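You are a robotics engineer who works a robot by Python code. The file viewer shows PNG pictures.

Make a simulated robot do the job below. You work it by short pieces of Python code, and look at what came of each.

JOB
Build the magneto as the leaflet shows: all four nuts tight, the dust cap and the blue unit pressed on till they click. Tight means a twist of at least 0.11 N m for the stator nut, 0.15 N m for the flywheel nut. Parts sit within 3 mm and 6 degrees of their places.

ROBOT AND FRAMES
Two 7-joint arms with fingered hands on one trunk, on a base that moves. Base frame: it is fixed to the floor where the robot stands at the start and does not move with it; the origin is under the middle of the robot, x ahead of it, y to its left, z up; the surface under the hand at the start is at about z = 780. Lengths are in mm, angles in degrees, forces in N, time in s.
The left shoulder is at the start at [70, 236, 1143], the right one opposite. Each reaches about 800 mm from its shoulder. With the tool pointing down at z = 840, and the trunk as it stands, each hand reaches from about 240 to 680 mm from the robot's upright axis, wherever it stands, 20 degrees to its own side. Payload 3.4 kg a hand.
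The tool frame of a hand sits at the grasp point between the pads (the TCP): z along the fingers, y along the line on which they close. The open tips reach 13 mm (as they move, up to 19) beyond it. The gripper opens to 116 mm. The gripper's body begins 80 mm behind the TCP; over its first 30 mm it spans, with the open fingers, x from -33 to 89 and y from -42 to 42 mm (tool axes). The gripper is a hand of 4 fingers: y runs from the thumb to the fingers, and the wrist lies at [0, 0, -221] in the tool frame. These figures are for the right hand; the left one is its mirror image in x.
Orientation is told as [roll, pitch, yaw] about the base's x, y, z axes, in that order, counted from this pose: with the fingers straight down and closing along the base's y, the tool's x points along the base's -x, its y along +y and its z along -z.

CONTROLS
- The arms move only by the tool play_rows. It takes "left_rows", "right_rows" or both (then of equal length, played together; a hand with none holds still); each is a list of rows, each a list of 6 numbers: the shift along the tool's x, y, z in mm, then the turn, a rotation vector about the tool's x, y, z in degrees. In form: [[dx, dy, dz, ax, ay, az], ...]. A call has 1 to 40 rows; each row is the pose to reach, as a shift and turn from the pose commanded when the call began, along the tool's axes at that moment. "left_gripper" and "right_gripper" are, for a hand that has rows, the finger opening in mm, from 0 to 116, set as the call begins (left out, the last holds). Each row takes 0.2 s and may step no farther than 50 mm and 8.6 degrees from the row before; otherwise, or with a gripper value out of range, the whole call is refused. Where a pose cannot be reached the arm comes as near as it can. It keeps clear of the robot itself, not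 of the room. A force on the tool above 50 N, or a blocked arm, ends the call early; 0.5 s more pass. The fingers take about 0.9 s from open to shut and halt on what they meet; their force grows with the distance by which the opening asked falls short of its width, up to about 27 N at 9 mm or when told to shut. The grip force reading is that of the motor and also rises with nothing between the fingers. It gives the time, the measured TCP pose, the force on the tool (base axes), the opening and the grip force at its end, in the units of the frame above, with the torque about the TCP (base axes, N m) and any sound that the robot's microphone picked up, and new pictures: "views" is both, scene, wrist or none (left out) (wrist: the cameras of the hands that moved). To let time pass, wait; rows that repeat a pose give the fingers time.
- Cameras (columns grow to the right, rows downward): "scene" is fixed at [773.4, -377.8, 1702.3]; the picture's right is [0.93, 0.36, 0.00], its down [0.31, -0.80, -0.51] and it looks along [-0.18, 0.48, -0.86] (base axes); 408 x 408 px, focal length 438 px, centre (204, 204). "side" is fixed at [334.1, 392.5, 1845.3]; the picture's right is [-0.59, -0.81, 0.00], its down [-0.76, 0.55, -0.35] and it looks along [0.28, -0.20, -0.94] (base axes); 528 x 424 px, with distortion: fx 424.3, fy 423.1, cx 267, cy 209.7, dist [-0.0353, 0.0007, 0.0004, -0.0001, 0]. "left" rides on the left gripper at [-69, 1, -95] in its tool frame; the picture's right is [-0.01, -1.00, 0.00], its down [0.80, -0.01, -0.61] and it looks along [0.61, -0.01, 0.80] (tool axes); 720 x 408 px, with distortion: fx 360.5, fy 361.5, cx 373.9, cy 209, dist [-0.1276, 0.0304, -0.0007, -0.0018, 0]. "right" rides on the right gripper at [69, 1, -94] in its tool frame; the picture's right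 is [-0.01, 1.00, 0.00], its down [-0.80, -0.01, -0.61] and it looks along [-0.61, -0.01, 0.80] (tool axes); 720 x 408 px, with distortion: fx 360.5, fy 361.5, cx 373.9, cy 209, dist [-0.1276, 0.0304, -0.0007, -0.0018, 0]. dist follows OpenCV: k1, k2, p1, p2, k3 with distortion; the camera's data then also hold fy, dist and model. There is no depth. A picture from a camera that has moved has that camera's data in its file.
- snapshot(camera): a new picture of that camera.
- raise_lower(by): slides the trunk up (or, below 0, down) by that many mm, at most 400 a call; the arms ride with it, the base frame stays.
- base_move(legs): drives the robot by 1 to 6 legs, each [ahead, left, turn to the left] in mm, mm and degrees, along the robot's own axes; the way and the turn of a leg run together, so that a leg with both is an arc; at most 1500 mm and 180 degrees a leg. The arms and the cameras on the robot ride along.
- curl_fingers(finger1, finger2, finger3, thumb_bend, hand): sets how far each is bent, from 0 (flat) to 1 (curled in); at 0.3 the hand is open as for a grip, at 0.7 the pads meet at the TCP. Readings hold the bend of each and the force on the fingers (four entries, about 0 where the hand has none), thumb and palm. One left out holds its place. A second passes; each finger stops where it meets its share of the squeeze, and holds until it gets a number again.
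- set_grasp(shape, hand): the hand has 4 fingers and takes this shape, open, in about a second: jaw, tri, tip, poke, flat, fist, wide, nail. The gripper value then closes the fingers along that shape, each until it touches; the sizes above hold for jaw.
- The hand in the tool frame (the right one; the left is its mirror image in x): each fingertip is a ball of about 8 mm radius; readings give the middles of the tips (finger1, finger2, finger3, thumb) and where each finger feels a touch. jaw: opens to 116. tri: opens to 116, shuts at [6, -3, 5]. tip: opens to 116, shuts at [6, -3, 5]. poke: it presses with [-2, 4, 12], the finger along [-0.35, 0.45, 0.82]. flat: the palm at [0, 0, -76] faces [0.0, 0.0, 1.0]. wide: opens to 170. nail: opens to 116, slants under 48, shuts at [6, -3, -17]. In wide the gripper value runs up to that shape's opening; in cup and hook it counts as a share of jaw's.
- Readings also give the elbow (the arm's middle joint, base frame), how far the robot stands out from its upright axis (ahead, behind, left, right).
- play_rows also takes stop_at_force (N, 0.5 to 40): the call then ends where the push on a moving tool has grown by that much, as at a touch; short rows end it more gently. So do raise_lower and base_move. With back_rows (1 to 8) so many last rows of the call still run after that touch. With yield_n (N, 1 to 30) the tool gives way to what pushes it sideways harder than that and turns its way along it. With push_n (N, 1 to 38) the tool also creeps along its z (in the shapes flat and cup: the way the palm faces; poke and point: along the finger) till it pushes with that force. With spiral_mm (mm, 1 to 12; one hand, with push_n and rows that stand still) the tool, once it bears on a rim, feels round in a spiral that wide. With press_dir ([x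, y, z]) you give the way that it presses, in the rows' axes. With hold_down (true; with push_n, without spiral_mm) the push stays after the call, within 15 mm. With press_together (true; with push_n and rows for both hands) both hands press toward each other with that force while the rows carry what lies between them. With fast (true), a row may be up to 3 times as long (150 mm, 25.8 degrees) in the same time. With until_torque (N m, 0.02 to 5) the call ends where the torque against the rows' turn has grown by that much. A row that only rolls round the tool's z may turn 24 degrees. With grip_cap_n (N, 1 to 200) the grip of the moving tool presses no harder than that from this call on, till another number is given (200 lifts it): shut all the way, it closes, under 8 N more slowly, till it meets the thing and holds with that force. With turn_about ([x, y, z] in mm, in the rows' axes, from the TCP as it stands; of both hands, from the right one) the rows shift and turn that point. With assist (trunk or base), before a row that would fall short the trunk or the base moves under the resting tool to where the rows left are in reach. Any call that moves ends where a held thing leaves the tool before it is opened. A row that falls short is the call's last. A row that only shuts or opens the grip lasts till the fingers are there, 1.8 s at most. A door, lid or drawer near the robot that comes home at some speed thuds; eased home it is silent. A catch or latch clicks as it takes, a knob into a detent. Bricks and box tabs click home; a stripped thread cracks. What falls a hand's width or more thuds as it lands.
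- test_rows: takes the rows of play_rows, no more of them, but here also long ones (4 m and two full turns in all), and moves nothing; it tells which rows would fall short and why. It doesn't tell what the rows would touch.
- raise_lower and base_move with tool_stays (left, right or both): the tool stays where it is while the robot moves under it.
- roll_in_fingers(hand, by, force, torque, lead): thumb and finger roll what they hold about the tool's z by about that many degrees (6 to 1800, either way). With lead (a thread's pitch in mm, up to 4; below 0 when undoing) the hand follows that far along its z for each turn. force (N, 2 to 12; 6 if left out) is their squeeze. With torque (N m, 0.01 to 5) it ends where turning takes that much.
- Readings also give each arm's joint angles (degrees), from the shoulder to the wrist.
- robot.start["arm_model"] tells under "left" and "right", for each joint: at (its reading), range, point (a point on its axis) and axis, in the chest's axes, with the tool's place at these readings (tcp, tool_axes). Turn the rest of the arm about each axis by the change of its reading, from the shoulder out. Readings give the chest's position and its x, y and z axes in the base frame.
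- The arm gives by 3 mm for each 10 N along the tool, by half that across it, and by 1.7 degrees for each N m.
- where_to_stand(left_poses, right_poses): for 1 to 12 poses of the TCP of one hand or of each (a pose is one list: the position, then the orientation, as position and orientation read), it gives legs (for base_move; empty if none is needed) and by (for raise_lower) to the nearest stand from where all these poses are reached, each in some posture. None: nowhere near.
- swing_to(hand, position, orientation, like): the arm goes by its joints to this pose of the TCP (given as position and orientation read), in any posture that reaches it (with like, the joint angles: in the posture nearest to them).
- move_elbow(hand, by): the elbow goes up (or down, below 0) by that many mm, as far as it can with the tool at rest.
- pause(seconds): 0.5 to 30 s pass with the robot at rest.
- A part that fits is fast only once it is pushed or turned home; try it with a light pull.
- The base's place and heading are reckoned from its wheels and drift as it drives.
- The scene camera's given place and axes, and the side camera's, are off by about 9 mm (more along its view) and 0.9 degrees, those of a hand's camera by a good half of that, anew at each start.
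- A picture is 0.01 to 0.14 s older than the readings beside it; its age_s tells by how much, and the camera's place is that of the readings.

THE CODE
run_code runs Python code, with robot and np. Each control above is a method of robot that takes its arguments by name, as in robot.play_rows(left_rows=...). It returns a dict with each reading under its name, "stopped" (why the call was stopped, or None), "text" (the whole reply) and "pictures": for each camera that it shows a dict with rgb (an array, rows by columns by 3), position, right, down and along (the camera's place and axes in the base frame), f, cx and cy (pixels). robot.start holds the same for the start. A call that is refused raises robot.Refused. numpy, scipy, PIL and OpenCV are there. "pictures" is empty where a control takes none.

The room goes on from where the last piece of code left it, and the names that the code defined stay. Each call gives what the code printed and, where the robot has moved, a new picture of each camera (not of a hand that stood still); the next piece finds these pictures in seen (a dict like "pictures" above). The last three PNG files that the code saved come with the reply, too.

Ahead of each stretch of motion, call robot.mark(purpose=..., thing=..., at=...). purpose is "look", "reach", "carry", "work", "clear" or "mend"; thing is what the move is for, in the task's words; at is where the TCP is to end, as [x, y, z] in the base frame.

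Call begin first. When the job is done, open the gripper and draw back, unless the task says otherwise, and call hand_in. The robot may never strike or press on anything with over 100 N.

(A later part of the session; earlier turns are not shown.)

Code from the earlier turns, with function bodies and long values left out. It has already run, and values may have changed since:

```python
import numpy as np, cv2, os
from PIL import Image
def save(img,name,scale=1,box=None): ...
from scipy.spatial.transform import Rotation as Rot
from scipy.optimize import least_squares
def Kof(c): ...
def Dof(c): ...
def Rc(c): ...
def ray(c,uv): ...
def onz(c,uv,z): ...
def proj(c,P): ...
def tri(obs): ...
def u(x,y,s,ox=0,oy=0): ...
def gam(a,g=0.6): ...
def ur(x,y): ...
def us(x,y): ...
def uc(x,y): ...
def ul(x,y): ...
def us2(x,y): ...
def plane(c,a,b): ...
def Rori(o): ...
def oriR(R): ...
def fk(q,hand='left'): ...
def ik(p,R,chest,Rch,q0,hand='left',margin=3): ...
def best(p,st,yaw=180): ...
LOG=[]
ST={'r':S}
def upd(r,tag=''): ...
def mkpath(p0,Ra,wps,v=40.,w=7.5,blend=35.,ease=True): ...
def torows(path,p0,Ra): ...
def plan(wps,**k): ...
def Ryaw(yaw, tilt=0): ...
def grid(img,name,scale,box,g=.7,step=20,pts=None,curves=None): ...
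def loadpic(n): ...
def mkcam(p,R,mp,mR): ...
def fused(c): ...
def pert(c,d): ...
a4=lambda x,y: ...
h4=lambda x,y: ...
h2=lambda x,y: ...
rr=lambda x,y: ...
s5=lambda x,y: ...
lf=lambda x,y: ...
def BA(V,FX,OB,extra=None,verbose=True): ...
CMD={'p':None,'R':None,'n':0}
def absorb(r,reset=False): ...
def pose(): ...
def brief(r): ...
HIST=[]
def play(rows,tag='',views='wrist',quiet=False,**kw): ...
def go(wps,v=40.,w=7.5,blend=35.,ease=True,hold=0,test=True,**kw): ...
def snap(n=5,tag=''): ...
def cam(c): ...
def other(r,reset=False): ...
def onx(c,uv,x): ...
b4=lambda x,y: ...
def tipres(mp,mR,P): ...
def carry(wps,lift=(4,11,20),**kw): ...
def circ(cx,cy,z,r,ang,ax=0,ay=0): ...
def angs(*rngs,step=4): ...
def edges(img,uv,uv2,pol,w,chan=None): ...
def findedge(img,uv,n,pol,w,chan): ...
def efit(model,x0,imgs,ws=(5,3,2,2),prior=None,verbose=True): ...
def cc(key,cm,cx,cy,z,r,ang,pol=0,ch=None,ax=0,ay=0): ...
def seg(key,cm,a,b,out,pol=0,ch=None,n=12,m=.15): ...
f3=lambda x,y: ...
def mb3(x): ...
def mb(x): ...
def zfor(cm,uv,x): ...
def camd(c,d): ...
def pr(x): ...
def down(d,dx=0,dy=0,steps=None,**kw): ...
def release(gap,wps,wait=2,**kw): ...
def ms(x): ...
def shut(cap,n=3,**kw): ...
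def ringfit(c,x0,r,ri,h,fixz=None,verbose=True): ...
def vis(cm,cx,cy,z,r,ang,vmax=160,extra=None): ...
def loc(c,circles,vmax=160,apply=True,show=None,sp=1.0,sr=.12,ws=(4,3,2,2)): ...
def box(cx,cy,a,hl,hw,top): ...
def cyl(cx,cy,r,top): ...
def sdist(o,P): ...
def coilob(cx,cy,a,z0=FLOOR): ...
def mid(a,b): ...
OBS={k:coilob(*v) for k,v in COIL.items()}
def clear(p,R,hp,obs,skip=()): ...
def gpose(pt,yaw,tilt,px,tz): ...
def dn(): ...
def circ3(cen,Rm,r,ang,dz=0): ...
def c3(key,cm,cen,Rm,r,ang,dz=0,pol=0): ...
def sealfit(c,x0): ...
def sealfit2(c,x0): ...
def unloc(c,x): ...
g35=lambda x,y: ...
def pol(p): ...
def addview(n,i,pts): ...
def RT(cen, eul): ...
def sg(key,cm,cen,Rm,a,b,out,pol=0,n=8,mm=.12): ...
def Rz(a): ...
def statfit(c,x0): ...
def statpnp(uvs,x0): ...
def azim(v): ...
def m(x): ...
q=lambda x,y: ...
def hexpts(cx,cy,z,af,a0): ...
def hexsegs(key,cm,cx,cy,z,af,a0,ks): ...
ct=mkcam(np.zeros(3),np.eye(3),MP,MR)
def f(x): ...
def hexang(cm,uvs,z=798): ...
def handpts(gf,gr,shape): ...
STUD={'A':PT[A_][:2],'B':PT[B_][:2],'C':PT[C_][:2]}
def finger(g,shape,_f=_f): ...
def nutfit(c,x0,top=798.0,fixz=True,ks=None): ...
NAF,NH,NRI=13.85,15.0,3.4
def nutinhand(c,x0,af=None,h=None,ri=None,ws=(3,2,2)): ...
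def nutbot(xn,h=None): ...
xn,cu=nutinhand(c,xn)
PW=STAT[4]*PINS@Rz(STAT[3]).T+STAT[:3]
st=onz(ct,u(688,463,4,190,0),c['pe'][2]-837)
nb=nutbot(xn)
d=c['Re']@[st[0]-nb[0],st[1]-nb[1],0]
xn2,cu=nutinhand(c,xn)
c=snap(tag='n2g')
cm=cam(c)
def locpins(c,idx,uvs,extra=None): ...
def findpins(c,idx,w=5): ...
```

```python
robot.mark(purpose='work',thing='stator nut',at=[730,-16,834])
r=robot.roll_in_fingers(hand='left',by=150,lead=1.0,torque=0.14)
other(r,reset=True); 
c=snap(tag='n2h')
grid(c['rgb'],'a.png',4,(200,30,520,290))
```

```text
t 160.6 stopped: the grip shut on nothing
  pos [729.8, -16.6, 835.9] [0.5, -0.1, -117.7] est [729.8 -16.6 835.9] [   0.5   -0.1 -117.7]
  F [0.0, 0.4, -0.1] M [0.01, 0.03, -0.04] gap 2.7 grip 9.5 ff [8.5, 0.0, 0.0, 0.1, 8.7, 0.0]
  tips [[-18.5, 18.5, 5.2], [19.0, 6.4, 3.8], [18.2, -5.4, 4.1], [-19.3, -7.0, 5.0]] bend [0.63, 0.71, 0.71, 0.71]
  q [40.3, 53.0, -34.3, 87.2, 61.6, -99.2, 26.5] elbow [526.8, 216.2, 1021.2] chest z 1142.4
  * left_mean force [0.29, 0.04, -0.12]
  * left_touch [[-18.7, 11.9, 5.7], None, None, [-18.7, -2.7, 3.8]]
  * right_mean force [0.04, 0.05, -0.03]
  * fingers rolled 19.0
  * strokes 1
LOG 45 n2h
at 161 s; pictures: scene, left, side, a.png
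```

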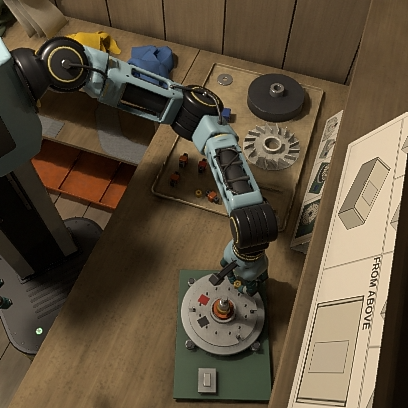

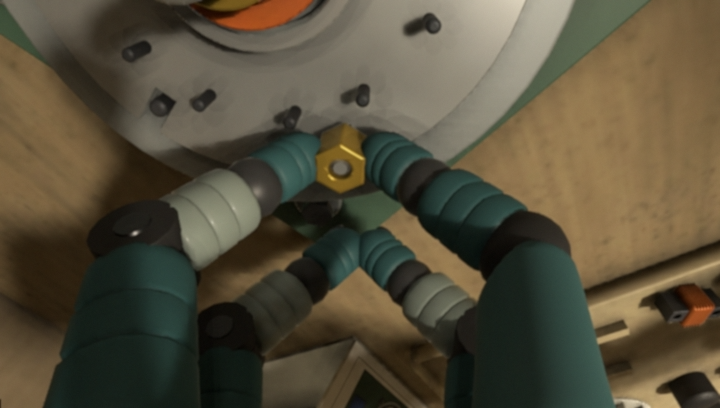

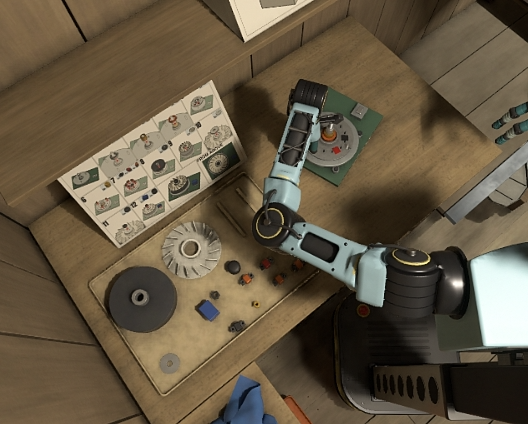

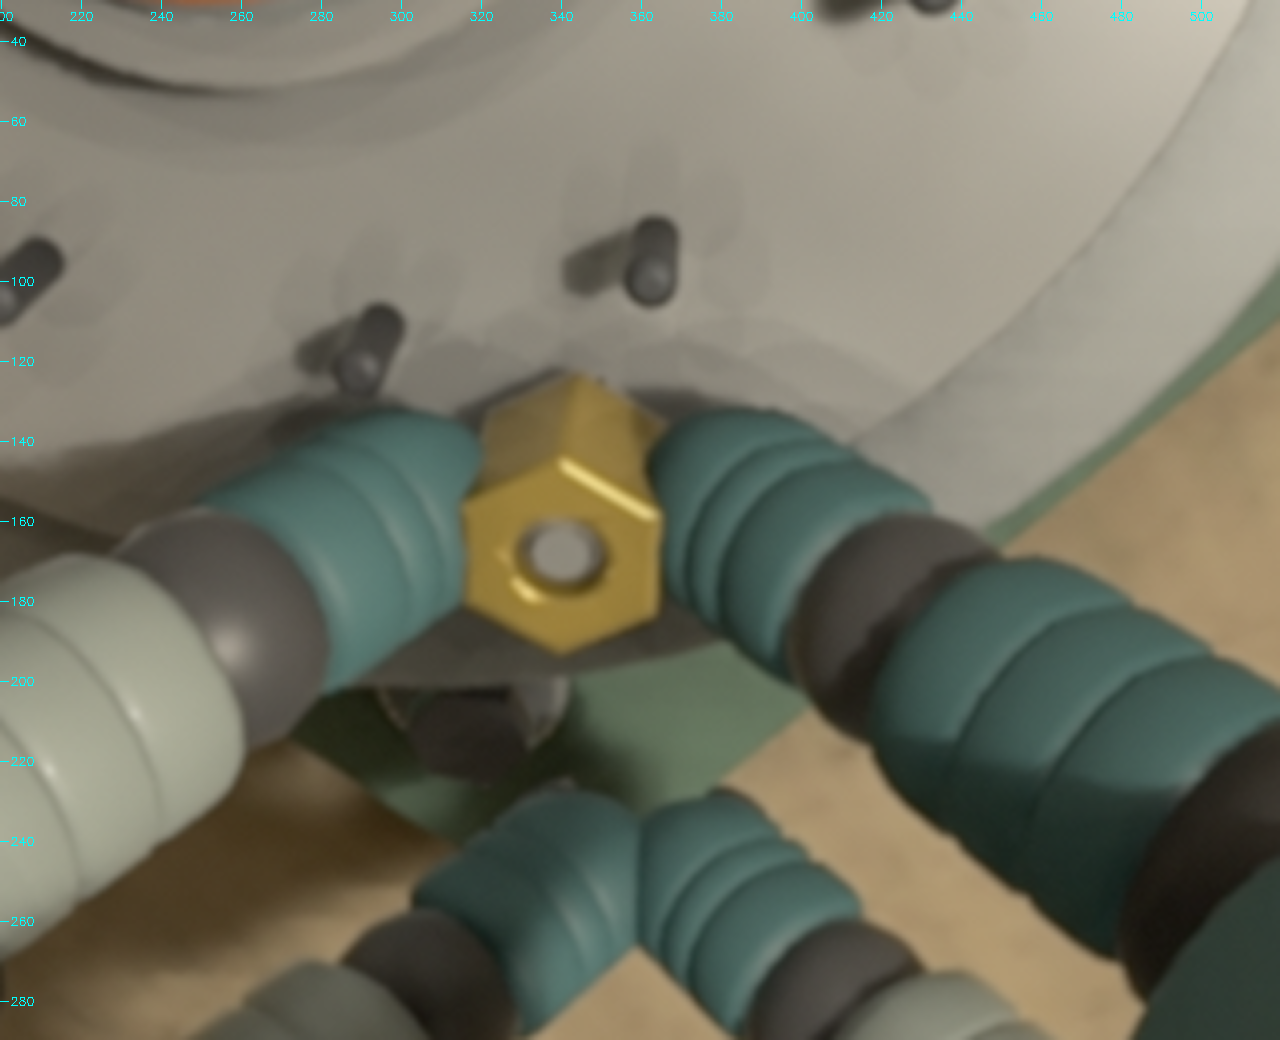

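```python
xn3,cu=nutinhand(c,[-17.8,4.9,.5,32,0,0],ws=(4,3,2))
idx=[i for i in range(12) if 10<proj(cam(c),PW[i])[0][1]<112 and 100<proj(cam(c),PW[i])[0][0]<600]; uv=findpins(c,idx); print(idx,uv)
x=locpins(c,idx,uv); cm=camd(c,x)
print('stud from loc',(Rot.from_rotvec(np.radians(x[3:])).as_matrix()@c['Re']).T@(np.r_[STUD['B'],836]-c['pe']-x[:3]))
grid(c['rgb'],'a.png',4,(100,0,480,220),curves=cu,pts=uv)
OBS['pins']=[cyl(p[0],p[1],1.8,p[2]+.2) for p in PW]
s=STUD['B']
for z in (834.5,833,831.5,830): print(z,[(a,clear(*gpose([s[0],s[1],z],260+a,0,-19,4.5),handpts([11,19],[19,0],'tip'),OBS)[0]) for a in (15,20,25,30,35)])
print(robot.test_rows(left_rows=[[0,0,0,0,0,-20],[0,0,0,0,0,-40]],turn_about=[-18.3,4.6,0])['text'])
```

```text
fit [-19.21   5.16  -2.42  35.72  -0.1   -6.24] | rms [(6, 0.15), (6, 0.11), (6, 0.37), (6, 1.14), (21, 0.16)]
[5, 6, 8, 9] [[127.76  55.15]
 [197.76 105.46]
 [362.16 100.09]
 [433.15  25.63]]
loc [ 0.65  0.74  0.01  0.01  0.02 -0.04] 0.2
stud from loc [-18.35   6.47  -0.01]
834.5 [(15, 3.0), (20, 2.2), (25, 1.3), (30, 0.4), (35, -0.2)]
833 [(15, 2.1), (20, 1.2), (25, 0.1), (30, -0.8), (35, -1.6)]
831.5 [(15, 1.3), (20, 0.3), (25, -0.9), (30, -2.0), (35, -2.9)]
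830 [(15, 0.6), (20, -0.4), (25, -1.8), (30, -3.0), (35, -4.2)]
every row is in reach
left fingertips at the last pose, as now bent (base frame): [[739.0, -32.0, 832.0], [719.0, 3.0, 832.0], [708.0, 0.0, 832.0], [714.0, -37.0, 832.0]]
at 161 s; pictures: scene, side, a.png
```

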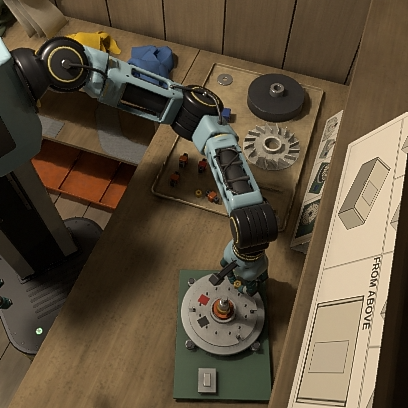

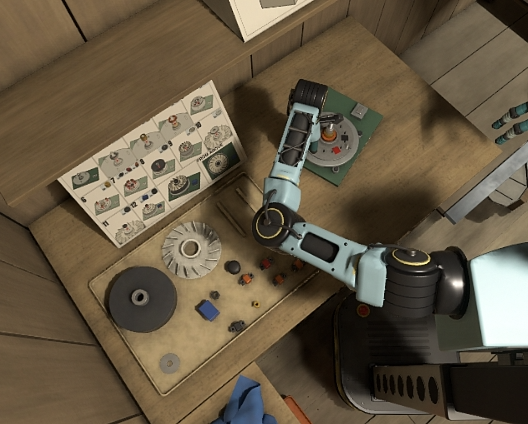

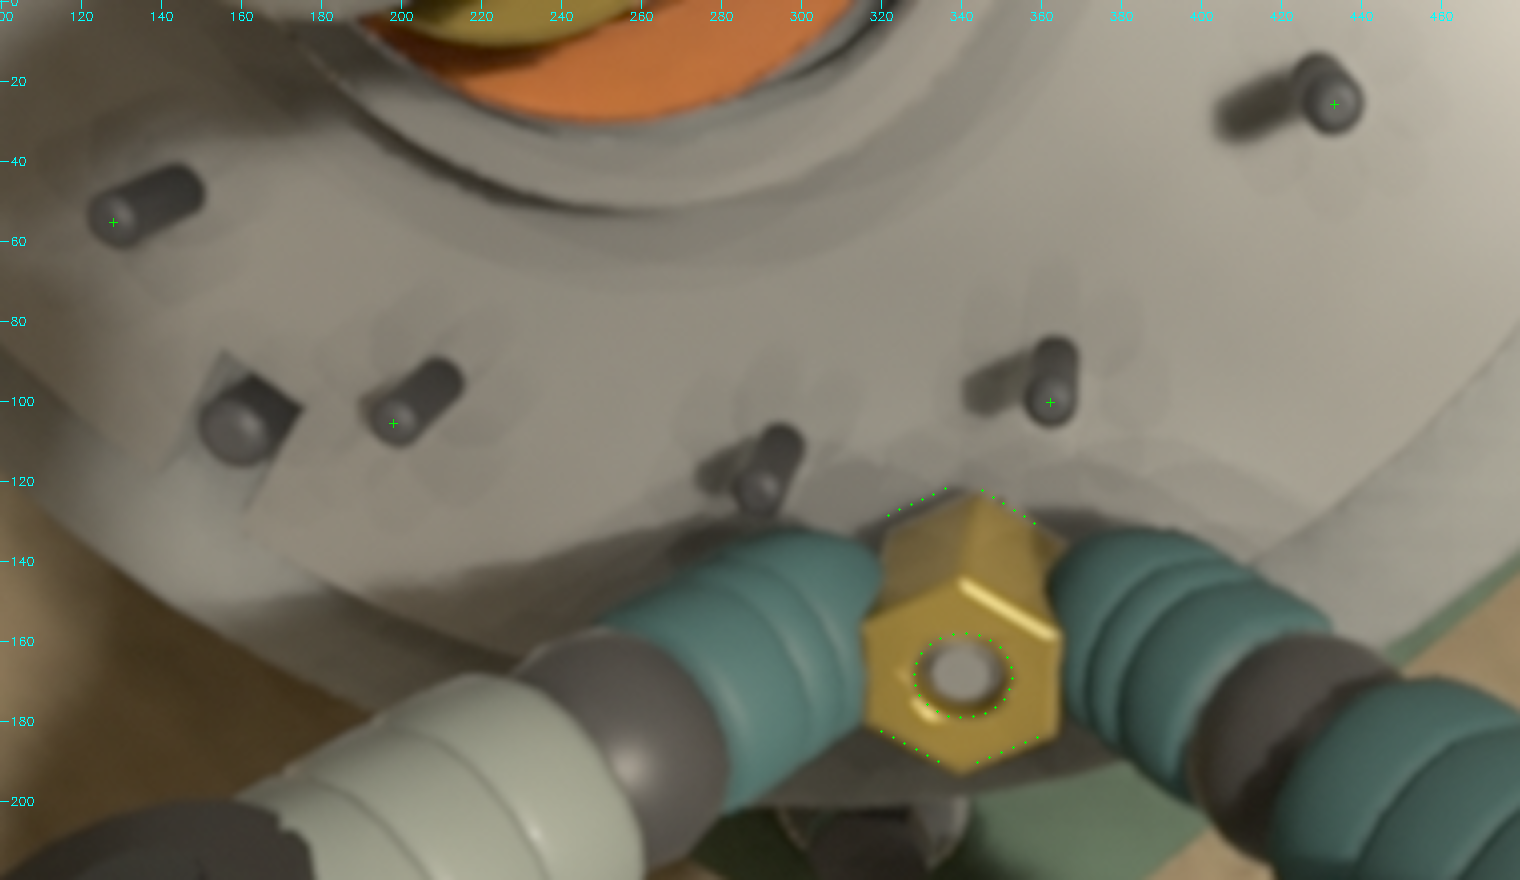

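```python
print(onz(ct,(340,168),0))
c['pe']=c['pe']+x[:3]; CMD['p']=c['pe'].copy(); CMD['n']=20
PV=[-18.4,0.6,0.]
def ramp(a,step=8.4):
    n=int(np.ceil(abs(a)/step)); return [a*(i+1)/n for i in range(n)]
def tplay(rows,**kw):
    """rows about the pivot PV; keeps the commanded-pose estimate"""
    r=robot.play_rows(left_rows=rows,turn_about=PV,**kw); ST['r']=r
    e=np.array(rows[-1],float); Rr=Rot.from_rotvec(np.radians(e[3:])).as_matrix(); pv=np.array(PV)
    if r['stopped']:
        yaw=r['left_orientation'][2]; a=-((yaw-oriR(CMD['R'])[2]+180)%360-180); fr=np.clip(a/e[5],0,1) if e[5] else 0; Rr=Rot.from_euler('z',a,degrees=True).as_matrix(); e=e*fr
    CMD['p']=CMD['p']+CMD['R']@(pv+e[:3]-Rr@pv); CMD['R']=CMD['R']@Rr
    HIST.append(('turn',rows,kw,{k:v for k,v in r.items() if k!='pictures'}))
    print('t',r['clock'],'yaw',r['left_orientation'][2],'z',r['left_position'][2],'F',r['left_ft_force'],'M',r['left_moment'],'gap',r['left_finger_gap'],'ff',[r['left_finger forces'][i] for i in (0,1,2,4)],r.get('left_touch',''),r['stopped'] or '',{k:r[k] for k in r if 'sound' in k or 'heard' in k})
    return r
def back(a,dz=0,dx=0,dy=0,gap=21,step=20):
    A=ramp(a,step); return tplay([[0,0,0,0,0,0]]+[[dx*t/a,dy*t/a,dz*t/a,0,0,-t] for t in A],left_gripper=gap)
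def fwd(a,dz=0,cap=10,tq=0.08,step=12,wait=2,gap=4):
    A=ramp(a,step); return tplay([[0,0,0,0,0,0]]*wait+[[0,0,dz*t/a,0,0,t] for t in A],left_gripper=gap,grip_cap_n=cap,until_torque=tq)
r=play([[.5,2.5,0,0,0,0],[.6,4.8,0,0,0,0]],tag='n2i',views='none')
r=back(46,dz=-2.3)
r=fwd(55,dz=.2)
c=snap(tag='n2j')
grid(c['rgb'],'a.png',4,(200,30,520,290))
```

```text
[-17.95   5.53   0.  ]
rows 2 innov [-3.68  1.16  0.35] [ 0.05  0.31 -0.2 ]
t 161.3 stopped: None
  pos [731.3, -16.4, 836.3] [0.2, -0.2, -117.9] est [734.81 -17.51 835.96] [   0.49   -0.1  -117.71]
  F [-5.7, 1.4, -0.5] M [-0.01, 0.04, -0.13] gap 3.4 grip 12.3 ff [9.2, 0.1, 0.0, 0.0, 15.5, 0.0]
  tips [[-19.5, 15.9, 4.6], [19.0, 6.4, 3.8], [18.2, -5.4, 4.1], [-19.1, -9.2, 5.0]] bend [0.65, 0.71, 0.72, 0.69]
  q [41.1, 52.3, -34.6, 85.7, 61.3, -99.3, 25.6] elbow [530.3, 213.1, 1022.6] chest z 1141.7
  * left_touch [[-18.3, 10.1, 4.0], None, None, [-19.0, -4.0, 5.3]]
Traceback (most recent call last):
  File "code82", line 22, in <module>
    r=back(46,dz=-2.3)
  File "code82", line 18, in back
    A=ramp(a,step); return tplay([[0,0,0,0,0,0]]+[[dx*t/a,dy*t/a,dz*t/a,0,0,-t] for t in A],left_gripper=gap)
                           ~~~~~^^^^^^^^^^^^^^^^^^^^^^^^^^^^^^^^^^^^^^^^^^^^^^^^^^^^^^^^^^^^^^^^^^^^^^^^^^^^^
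  File "code82", line 9, in tplay
    r=robot.play_rows(left_rows=rows,turn_about=PV,**kw); ST['r']=r
Refused: row 2 steps farther than a row can; nothing moved
at 161 s; pictures: scene, side
```

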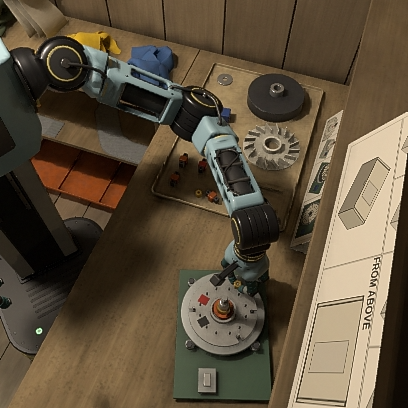

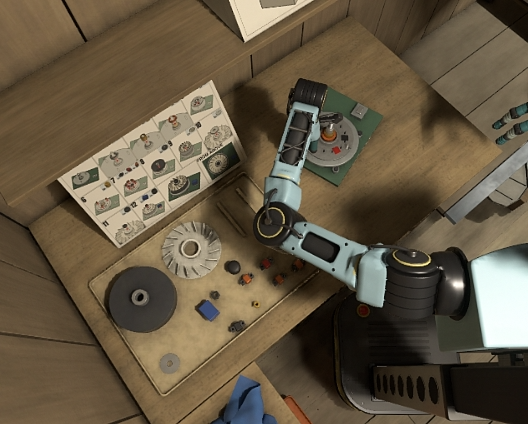

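```python
def back(a,dz=0,dx=0,dy=0,gap=21):
    fr=[.16,.5,.84,1] if abs(a)>30 else [.5,1]
    return tplay([[0,0,0,0,0,0]]+[[dx*t,dy*t,dz*t,0,0,-a*t] for t in fr],left_gripper=gap,fast=True)
def fwd(a,dz=0,cap=10,tq=0.08,step=8.4,wait=2,gap=4):
    A=ramp(a,step); return tplay([[0,0,0,0,0,0]]*wait+[[0,0,dz*t/a,0,0,t] for t in A],left_gripper=gap,grip_cap_n=cap,until_torque=tq)
r=back(46,dz=-2.3)
c=snap(tag='n2j')
def pinloc(c,vmax=112,apply=True,w=5):
    cm=cam(c); uv0=proj(cm,PW); dep=(PW-cm['position'])@cm['along']
    idx=[i for i in range(12) if 10<uv0[i][1]<vmax and 60<uv0[i][0]<660 and dep[i]>40 and i not in SKIPPIN]; uv=findpins(c,idx,w); x=locpins(c,idx,uv)
    if apply:
        c['pe']=c['pe']+x[:3]; c['Re']=Rot.from_rotvec(np.radians(x[3:])).as_matrix()@c['Re']; CMD['p']=c['pe'].copy(); CMD['R']=c['Re'].copy(); CMD['n']=20
    return uv
SKIPPIN=[]
CMD['R']=Rori([0,-.1,r['left_orientation'][2]]); c['Re']=CMD['R'].copy()
uv=pinloc(c,w=8); print(c['pe'],'stud in tool',c['Re'].T@(np.r_[STUD['B'],836]-c['pe']))
grid(c['rgb'],'a.png',3,(200,0,620,290),pts=uv)
```

```text
t 164.7 yaw -71.6 z 838.7 F [-0.5, -0.3, -0.3] M [0.01, 0.0, 0.03] gap 21.3 ff [0.0, 0.0, 0.0, 0.1]   {}
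LOG 46 n2j
loc [ 0.47 -0.34  0.13  0.01 -0.03  0.08] 0.2
[720.89 -17.12 838.29] stud in tool [-19.2    0.7    2.33]
at 165 s; pictures: scene, left, side, a.png
```

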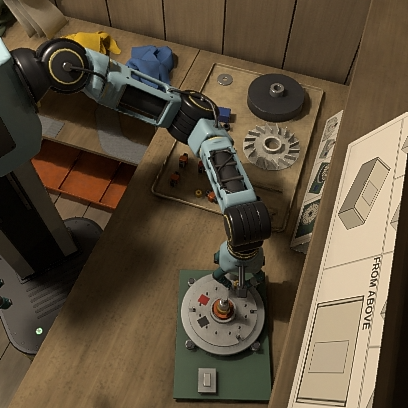

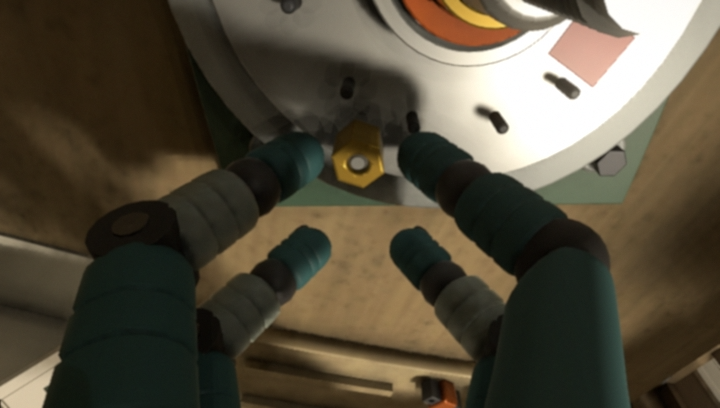

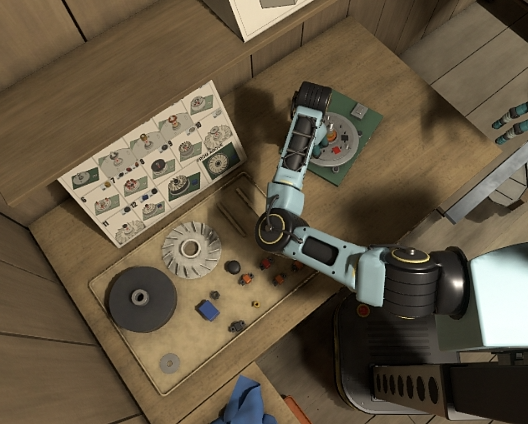

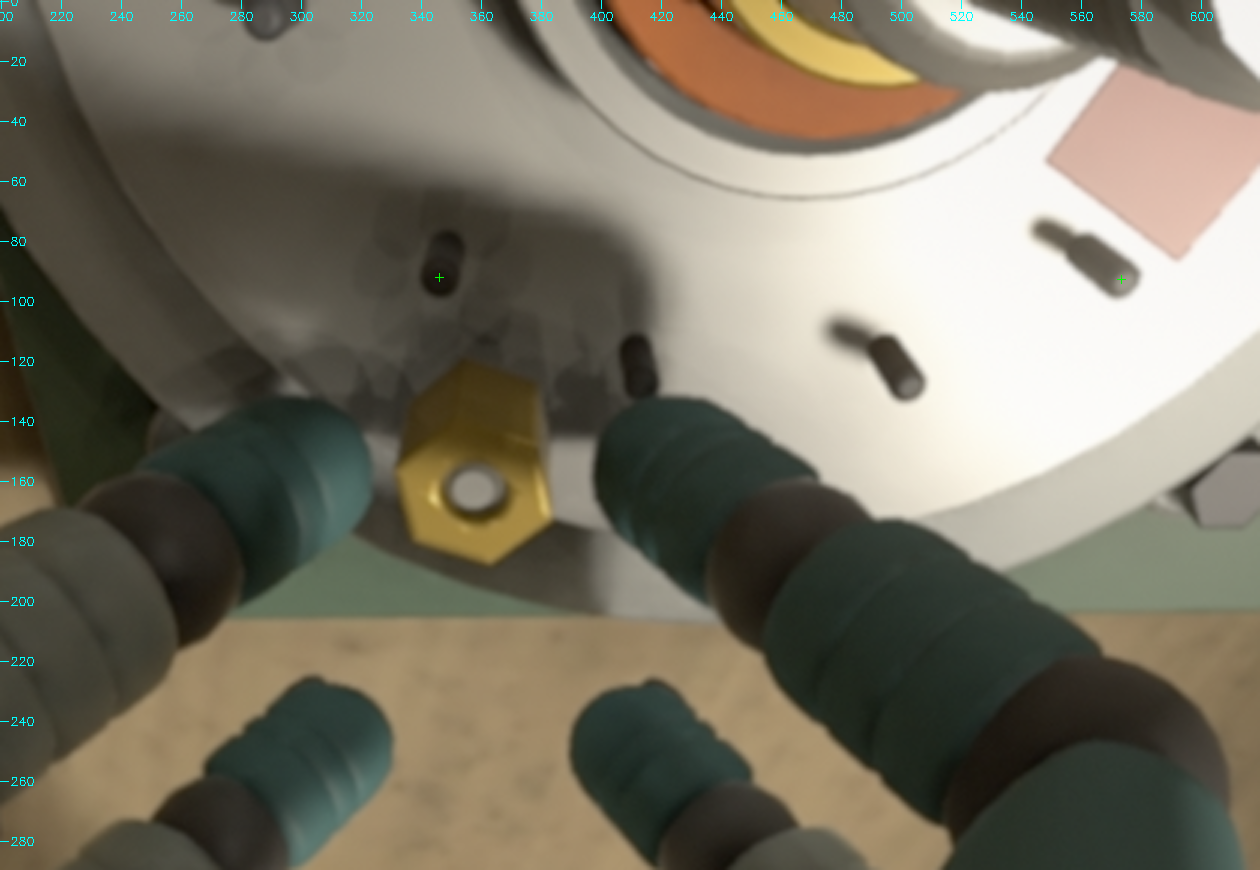

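```python
print(onz(ct,(358,162.5),2.3))
for i in range(3):
    r=fwd(56,dz=.2)
    if r['stopped']: break
    r=back(56)
c=snap(tag='n2k')
grid(c['rgb'],'a.png',6,(270,70,470,220))
```

```text
[-18.48   0.49   2.3 ]
t 167.7 yaw -127.6 z 838.6 F [-0.5, -0.2, 0.3] M [-0.01, 0.03, 0.04] gap 9.5 ff [4.7, 0.1, 0.0, 4.2] [[-19.7, 6.2, 5.0], None, None, [-17.9, -6.9, 5.2]]  {}
t 169.8 yaw -71.7 z 837.6 F [-0.7, 0.4, 1.4] M [0.02, 0.01, -0.01] gap 20.0 ff [0.0, 0.0, 0.0, 0.0]   {}
t 172.8 yaw -127.7 z 838.2 F [-1.1, -0.1, -0.3] M [0.0, -0.01, 0.01] gap 9.9 ff [4.7, 0.0, 0.0, 4.4] [[-19.7, 8.0, 5.0], None, None, [-18.1, -7.3, 4.6]]  {}
t 175.0 yaw -71.4 z 838.6 F [1.0, -0.2, -0.5] M [-0.01, -0.01, -0.02] gap 22.4 ff [0.0, 0.0, 0.1, 0.1]   {}
t 177.9 yaw -127.5 z 837.3 F [1.2, 0.2, 0.7] M [-0.02, 0.02, 0.03] gap 10.7 ff [8.9, 0.0, 0.0, 8.7] [[-20.4, 7.6, 3.5], None, None, [-18.0, -7.3, 4.0]]  {}
t 180.1 yaw -71.6 z 837.2 F [0.2, 0.1, 0.0] M [0.0, 0.01, -0.01] gap 21.8 ff [0.1, 0.0, 0.1, 0.0]   {}
LOG 47 n2k
at 180 s; pictures: scene, side, a.png
```

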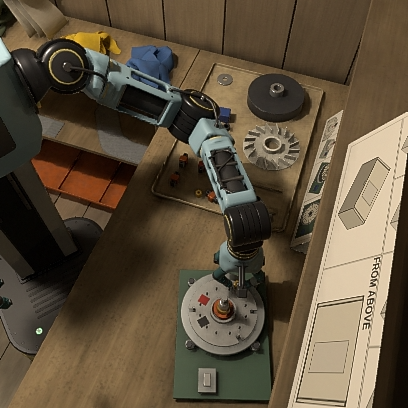

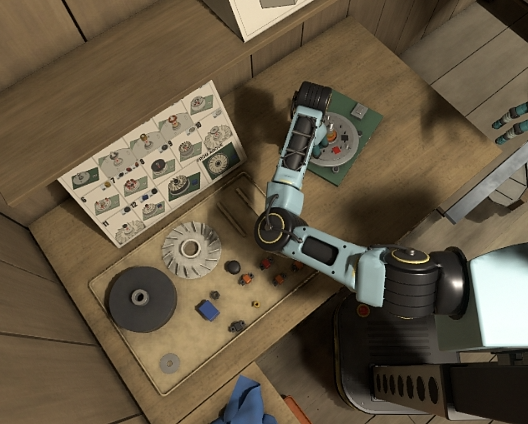

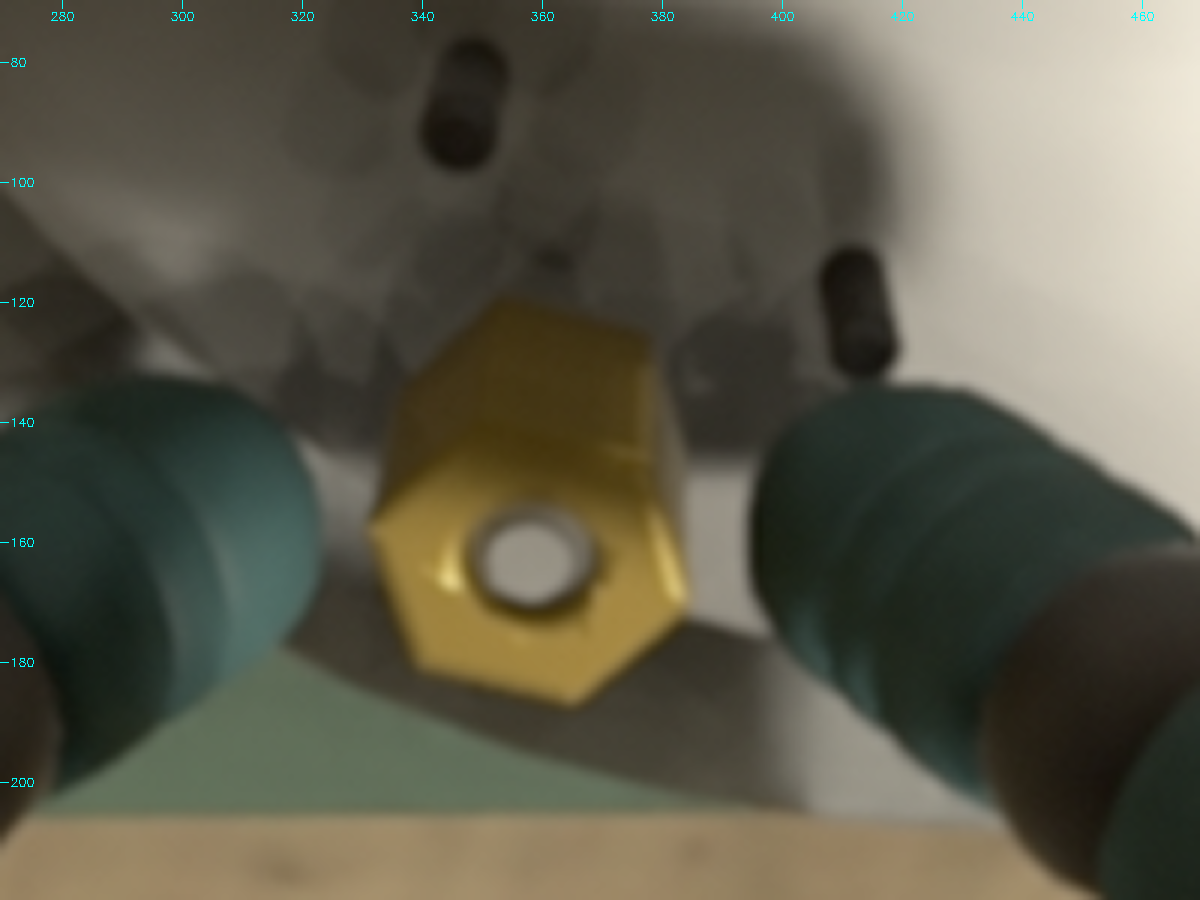

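```python
import inspect
for i in (45,46,47):
    c=LOG[i]; print(i,c['tag'],c['pe'],oriR(c['Re']),c['gap'])
ims=[gam(np.clip(LOG[i]['rgb'],0,255),.7) for i in (46,47)]
Image.fromarray(np.vstack(ims)).save('a.png')
for h in HIST[-10:]:
    r=h[3]; print(h[0],len(h[1]),h[2],r['clock'],r['left_position'],r['left_orientation'],r['left_ft_force'],r['left_moment'],r['left_finger_gap'],r['left_finger forces'],r.get('left_touch'))
print(HIST[-2][3]['text'])
```

```text
45 n2h [730.45 -15.86 835.91] [   0.5   -0.1 -117.7] 2.7
46 n2j [720.89 -17.12 838.29] [  0.03  -0.1  -71.52] 21.3
47 n2k [720.89 -17.12 837.69] [  0.03  -0.1  -71.52] 21.8
n2f 5 {'push_n': 3} 149.6 [730.4, -15.6, 836.5] [0.0, -0.1, -100.4] [-0.7, 2.8, 0.7] [0.04, -0.01, -0.01] 8.7 [10.8, 0.0, 0.1, 0.0, 10.7, 0.1] [[-18.2, 7.5, 4.1], None, None, [-18.0, -6.6, 4.2]]
n2g 5 {'push_n': 3} 150.7 [730.6, -15.6, 836.1] [0.0, -0.2, -100.4] [-1.2, 2.4, 2.9] [-0.01, 0.0, -0.05] 8.7 [10.7, 0.1, 0.0, 0.0, 11.8, 0.0] [[-18.5, 8.3, 4.0], None, None, [-18.0, -5.9, 4.0]]
n2i 2 {} 161.3 [731.3, -16.4, 836.3] [0.2, -0.2, -117.9] [-5.7, 1.4, -0.5] [-0.01, 0.04, -0.13] 3.4 [9.2, 0.1, 0.0, 0.0, 15.5, 0.0] [[-18.3, 10.1, 4.0], None, None, [-19.0, -4.0, 5.3]]
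turn 5 {'left_gripper': 21, 'fast': True} 164.7 [720.3, -17.4, 838.7] [0.3, -0.5, -71.6] [-0.5, -0.3, -0.3] [0.01, 0.0, 0.03] 21.3 [0.0, 0.0, 0.0, 0.0, 0.1, 0.0] None
turn 9 {'left_gripper': 4, 'grip_cap_n': 10, 'until_torque': 0.08} 167.7 [737.6, -20.5, 838.6] [0.4, 0.0, -127.6] [-0.5, -0.2, 0.3] [-0.01, 0.03, 0.04] 9.5 [4.7, 0.1, 0.0, 0.0, 4.2, 0.0] [[-19.7, 6.2, 5.0], None, None, [-17.9, -6.9, 5.2]]
turn 5 {'left_gripper': 21, 'fast': True} 169.8 [720.4, -16.6, 837.6] [0.4, -0.4, -71.7] [-0.7, 0.4, 1.4] [0.02, 0.01, -0.01] 20.0 [0.0, 0.0, 0.0, 0.0, 0.0, 0.0] None
turn 9 {'left_gripper': 4, 'grip_cap_n': 10, 'until_torque': 0.08} 172.8 [738.0, -18.8, 838.2] [0.6, -0.2, -127.7] [-1.1, -0.1, -0.3] [0.0, -0.01, 0.01] 9.9 [4.7, 0.0, 0.0, 0.1, 4.4, 0.0] [[-19.7, 8.0, 5.0], None, None, [-18.1, -7.3, 4.6]]
turn 5 {'left_gripper': 21, 'fast': True} 175.0 [719.1, -16.0, 838.6] [0.4, -0.5, -71.4] [1.0, -0.2, -0.5] [-0.01, -0.01, -0.02] 22.4 [0.0, 0.0, 0.1, 0.1, 0.1, 0.0] None
turn 9 {'left_gripper': 4, 'grip_cap_n': 10, 'until_torque': 0.08} 177.9 [738.1, -18.5, 837.3] [0.5, 0.0, -127.5] [1.2, 0.2, 0.7] [-0.02, 0.02, 0.03] 10.7 [8.9, 0.0, 0.0, 0.0, 8.7, 0.0] [[-20.4, 7.6, 3.5], None, None, [-18.0, -7.3, 4.0]]
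turn 5 {'left_gripper': 21, 'fast': True} 180.1 [720.5, -16.4, 837.2] [0.4, -0.4, -71.6] [0.2, 0.1, 0.0] [0.0, 0.01, -0.01] 21.8 [0.1, 0.0, 0.1, 0.1, 0.0, 0.1] None
clock: 177.9
left_position: [738.1, -18.5, 837.3]
left_orientation: [0.5, 0.0, -127.5]
left_ft_force: [1.2, 0.2, 0.7]
left_moment: [-0.02, 0.02, 0.03]
left_finger_gap: 10.7
left_grasp_force: 10.2
left_shape: tip
left_bend: [0.67, 0.72, 0.72, 0.66]
left_finger forces: [8.9, 0.0, 0.0, 0.0, 8.7, 0.0]
left_fingertips: [[-19.2, 13.8, 4.1], [18.8, 5.8, 2.0], [18.2, -5.3, 1.7], [-19.1, -11.6, 3.7]]
left_touch: [[-20.4, 7.6, 3.5], -, -, [-18.0, -7.3, 4.0]]
left_joint angles: [42.2, 51.9, -35.3, 84.7, 61.0, -99.1, 15.6]
left_elbow: [532.5, 209.7, 1022.5]
right_position: [376.3, -323.9, 1075.7]
right_orientation: [0.0, 0.1, -36.5]
right_ft_force: [1.0, 0.2, 0.3]
right_moment: [0.02, -0.03, -0.01]
right_finger_gap: 116.1
right_grasp_force: 0.0
right_shape: jaw
right_bend: [0.3, 0.3, 0.3, 0.3]
right_finger forces: [0.0, 0.0, 0.0, 0.1, 0.0, 0.0]
right_fingertips: [[18.4, 66.5, 4.9], [-19.6, 66.8, 4.1], [-18.6, -66.0, 4.9], [20.0, -66.3, 5.3]]
right_joint angles: [92.0, 28.6, -64.1, 105.5, 99.5, -115.3, -10.6]
right_elbow: [154.8, -486.9, 1163.7]
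left joints allow a turn about the tool's z of: [190.0, -170.0]
trunk travel left (down, up): [-648.0, 292.0]
robot x, y, heading: [101.3, -21.7, -36.6]
stands out: [563.0, 263.0, 515.0, 412.0]
chest position: [105.7, -21.8, 1142.1]
chest axes: [[0.8036, -0.5952, -0.0029], [0.5952, 0.8036, -0.0011], [0.0029, -0.0008, 1.0]]
at 180 s; pictures: a.png
```

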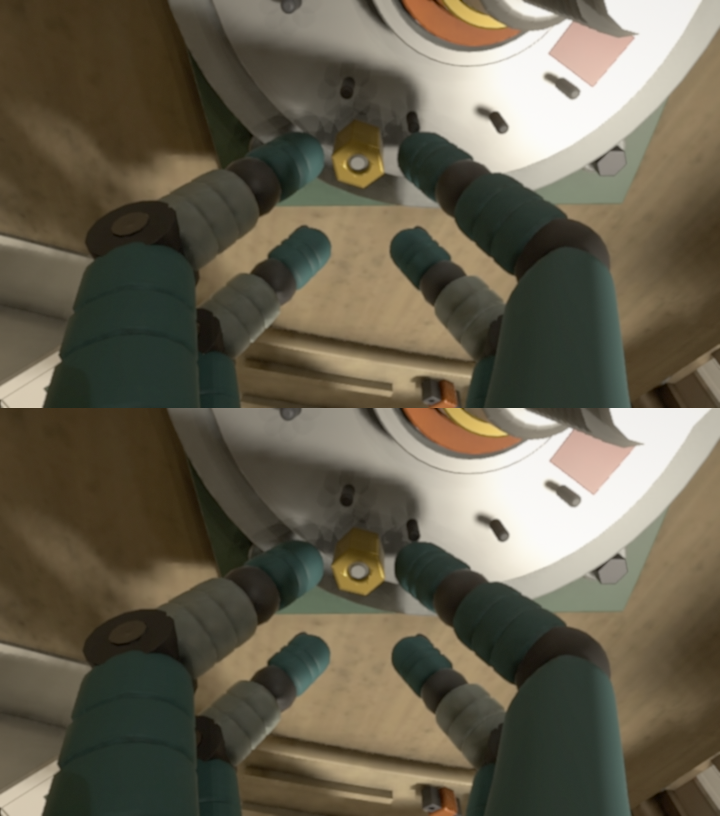

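```python
box=(310,100,410,200)
a=[cv2.resize(gam(np.clip(LOG[i]['rgb'],0,255),.6)[box[1]:box[3],box[0]:box[2]],None,fx=6,fy=6,interpolation=cv2.INTER_CUBIC) for i in (46,47)]
Image.fromarray(np.hstack(a)).save('a.png')
print(STUD, NAF,NH,NRI)
for i in (46,47):
    c=LOG[i]; cm=cam(c)
    print(proj(cm,np.array([[727.6,-35.1,836.5]])))
```

```text
{'A': array([ 661.34, -114.34]), 'B': array([727.64, -35.11]), 'C': array([ 762.92, -131.87])} 13.85 15.0 3.4
[[357.28 161.21]]
[[357.18 162.28]]
at 180 s; pictures: a.png
```

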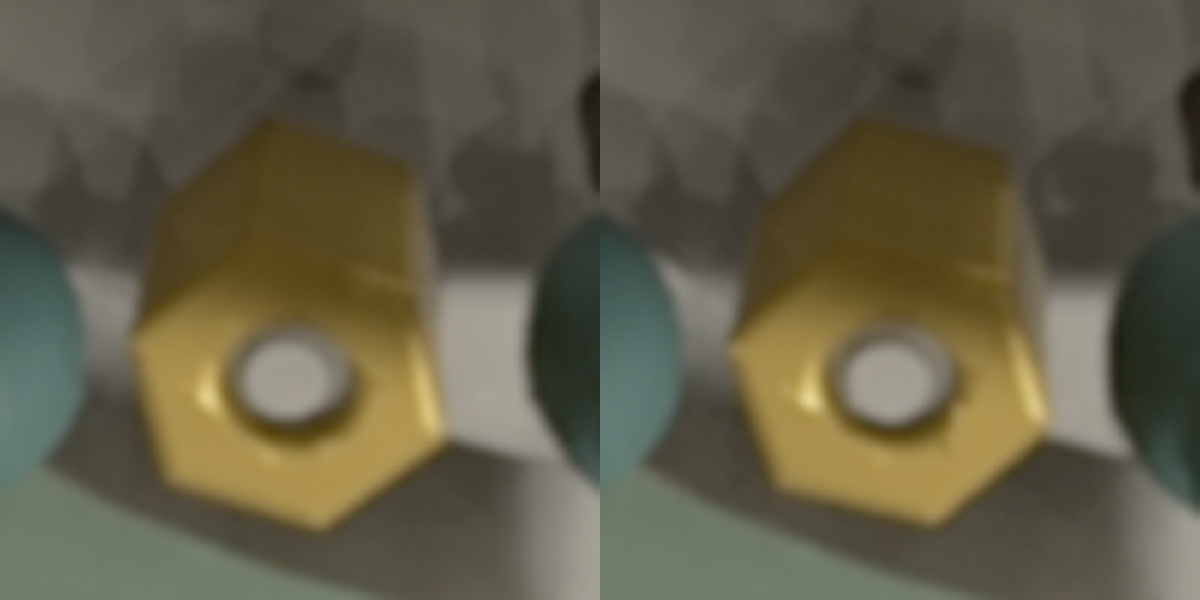

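```python
robot.mark(purpose='work',thing='stator nut',at=[728,-17,837])
r=tplay([[0,0,0,0,0,0]]*2,left_gripper=0,grip_cap_n=12)
c1=snap(tag='n2l')
A=ramp(45,8.4)
r=tplay([[0,0,0.2*t/45,0,0,t] for t in A],until_torque=0.08)
c2=snap(tag='n2m')
box=(300,100,420,220)
a=[cv2.resize(gam(np.clip(c['rgb'],0,255),.6)[box[1]:box[3],box[0]:box[2]],None,fx=5,fy=5,interpolation=cv2.INTER_CUBIC) for c in (c1,c2)]
Image.fromarray(np.hstack(a)).save('a.png')
```

```text
t 181.3 yaw -71.7 z 837.1 F [-1.1, -0.1, 0.1] M [-0.02, -0.01, -0.01] gap 4.1 ff [11.1, 0.0, 0.0, 12.6] [[-20.7, 8.4, 4.7], None, None, [-17.7, -7.1, 4.3]]  {}
LOG 48 n2l
t 183.1 yaw -116.7 z 838.7 F [-1.0, 0.6, -0.2] M [0.03, 0.0, 0.01] gap 4.3 ff [12.3, 0.1, 0.0, 13.8] [[-19.2, 7.7, 5.3], None, None, [-18.1, -6.3, 4.7]]  {}
LOG 49 n2m
at 183 s; pictures: scene, left, side, a.png
```

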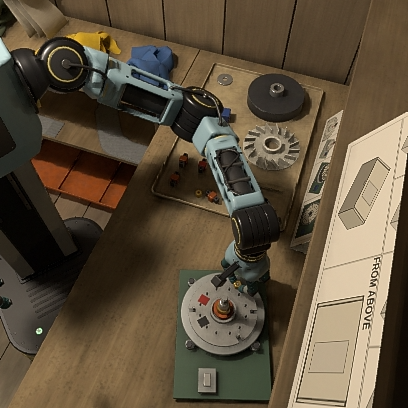

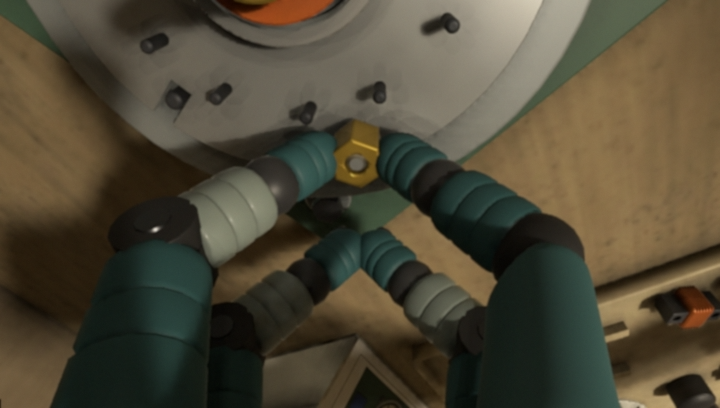

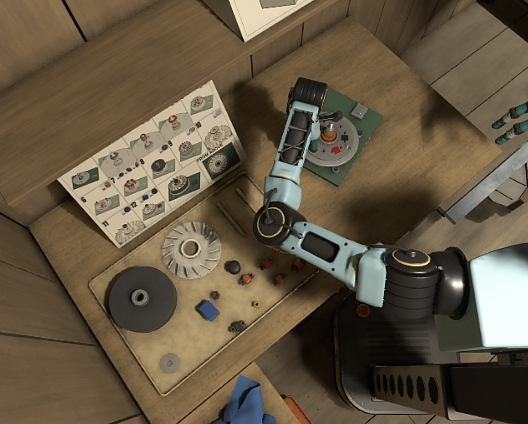

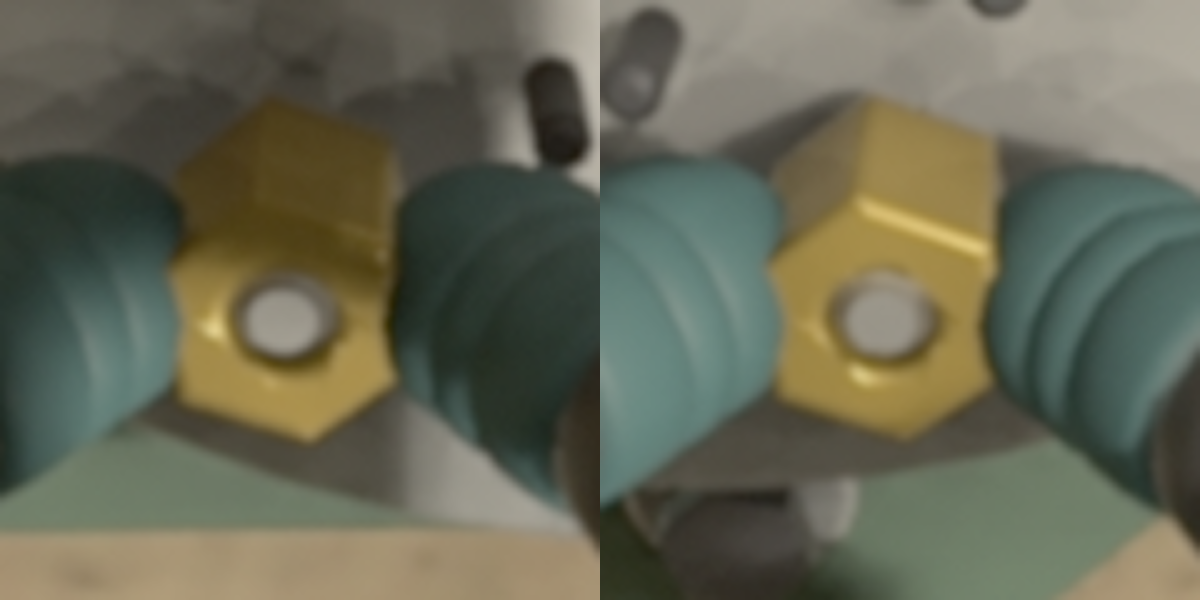

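```python
box=(320,105,400,195)
a=[cv2.resize(gam(np.clip(LOG[i]['rgb'],0,255),.7)[box[1]:box[3],box[0]:box[2]],None,fx=7,fy=7,interpolation=cv2.INTER_CUBIC) for i in (45,49)]
Image.fromarray(np.hstack(a)).save('a.png')
print(SKIPPIN)
```

```text
[]
at 183 s; pictures: a.png
```

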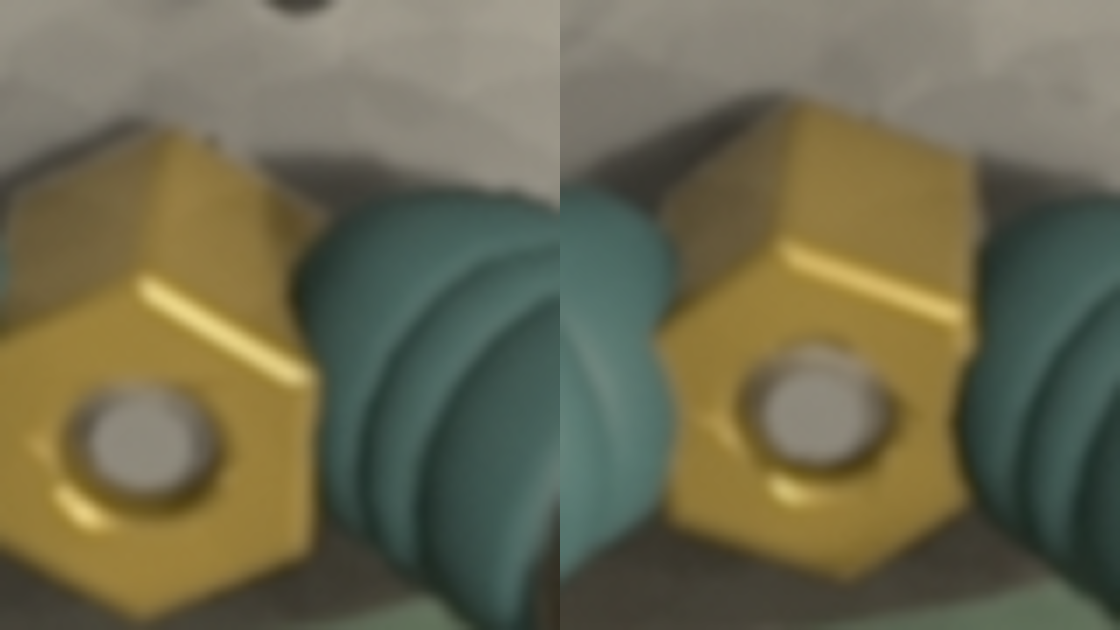

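```python
def yawnow(): return oriR(CMD['R'])[2]%360
def strokes(n,y0,half=26,zmin=836.6,dzs=.15,tq=0.08,cap=12):
    for i in range(n):
        a=((y0+half)-yawnow()+180)%360-180
        if a>3: back(a)
        dz=min(dzs,max(0,CMD['p'][2]-zmin))
        r=fwd(2*half,dz=dz,cap=cap,tq=tq,wait=1,gap=0,step=8.5)
        if r['stopped']: print('STOP',i); return True
    return False
strokes(5,260,half=25.4)
c=snap(tag='n2n')
box=(320,105,400,195)
a=[cv2.resize(gam(np.clip(LOG[i]['rgb'],0,255),.7)[box[1]:box[3],box[0]:box[2]],None,fx=7,fy=7,interpolation=cv2.INTER_CUBIC) for i in (49,-1)]
Image.fromarray(np.hstack(a)).save('a.png'); print(pose()[0],yawnow())
```

```text
t 185.3 yaw -74.7 z 838.0 F [0.1, 0.4, 0.8] M [-0.01, 0.04, 0.01] gap 20.8 ff [0.1, 0.1, 0.0, 0.1]   {}
t 187.5 yaw -125.3 z 838.6 F [2.4, -0.2, 1.3] M [0.01, -0.04, 0.01] gap 7.4 ff [5.3, 0.1, 0.0, 3.7] [[-18.8, 7.0, 4.8], None, None, [-18.5, -6.3, 4.5]]  {}
t 189.7 yaw -74.6 z 839.1 F [-0.1, -0.1, -0.4] M [0.01, 0.01, 0.03] gap 19.7 ff [0.0, 0.1, 0.1, 0.0]   {}
t 192.1 yaw -125.7 z 838.1 F [-0.4, -2.2, -0.6] M [-0.01, -0.04, 0.02] gap 8.0 ff [6.2, 0.0, 0.0, 5.2] [[-19.5, 7.8, 4.4], None, None, [-18.3, -6.4, 3.3]]  {}
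t 194.2 yaw -74.5 z 837.1 F [0.6, -0.6, 0.0] M [0.02, 0.01, 0.01] gap 21.1 ff [0.0, 0.0, 0.0, 0.0]   {}
t 196.6 yaw -125.5 z 836.4 F [-1.1, -0.4, 0.1] M [0.0, -0.01, 0.03] gap 8.0 ff [9.8, 0.0, 0.1, 10.7] [[-19.6, 8.5, 4.0], None, None, [-16.9, -7.4, 3.8]]  {}
t 198.7 yaw -74.7 z 837.0 F [-0.4, -0.9, 0.5] M [-0.01, 0.02, -0.03] gap 22.1 ff [0.0, 0.1, 0.0, 0.0]   {}
t 201.1 yaw -125.2 z 837.3 F [1.1, 0.2, -0.3] M [0.01, -0.01, 0.05] gap 8.8 ff [10.2, 0.1, 0.0, 8.6] [[-18.7, 7.8, 3.5], None, None, [-19.9, -6.6, 3.9]]  {}
t 203.2 yaw -74.7 z 837.4 F [-0.4, 0.4, -0.1] M [-0.04, 0.01, -0.01] gap 21.7 ff [0.1, 0.1, 0.1, 0.0]   {}
t 205.6 yaw -125.3 z 837.7 F [-0.1, 0.1, 0.7] M [0.04, -0.03, 0.03] gap 4.4 ff [10.4, 0.0, 0.1, 9.1] [[-19.9, 9.0, 5.5], None, None, [-18.3, -5.7, 4.9]]  {}
LOG 50 n2n
[737.46 -19.04 836.76] 234.59999999999997
at 206 s; pictures: scene, left, side, a.png
```

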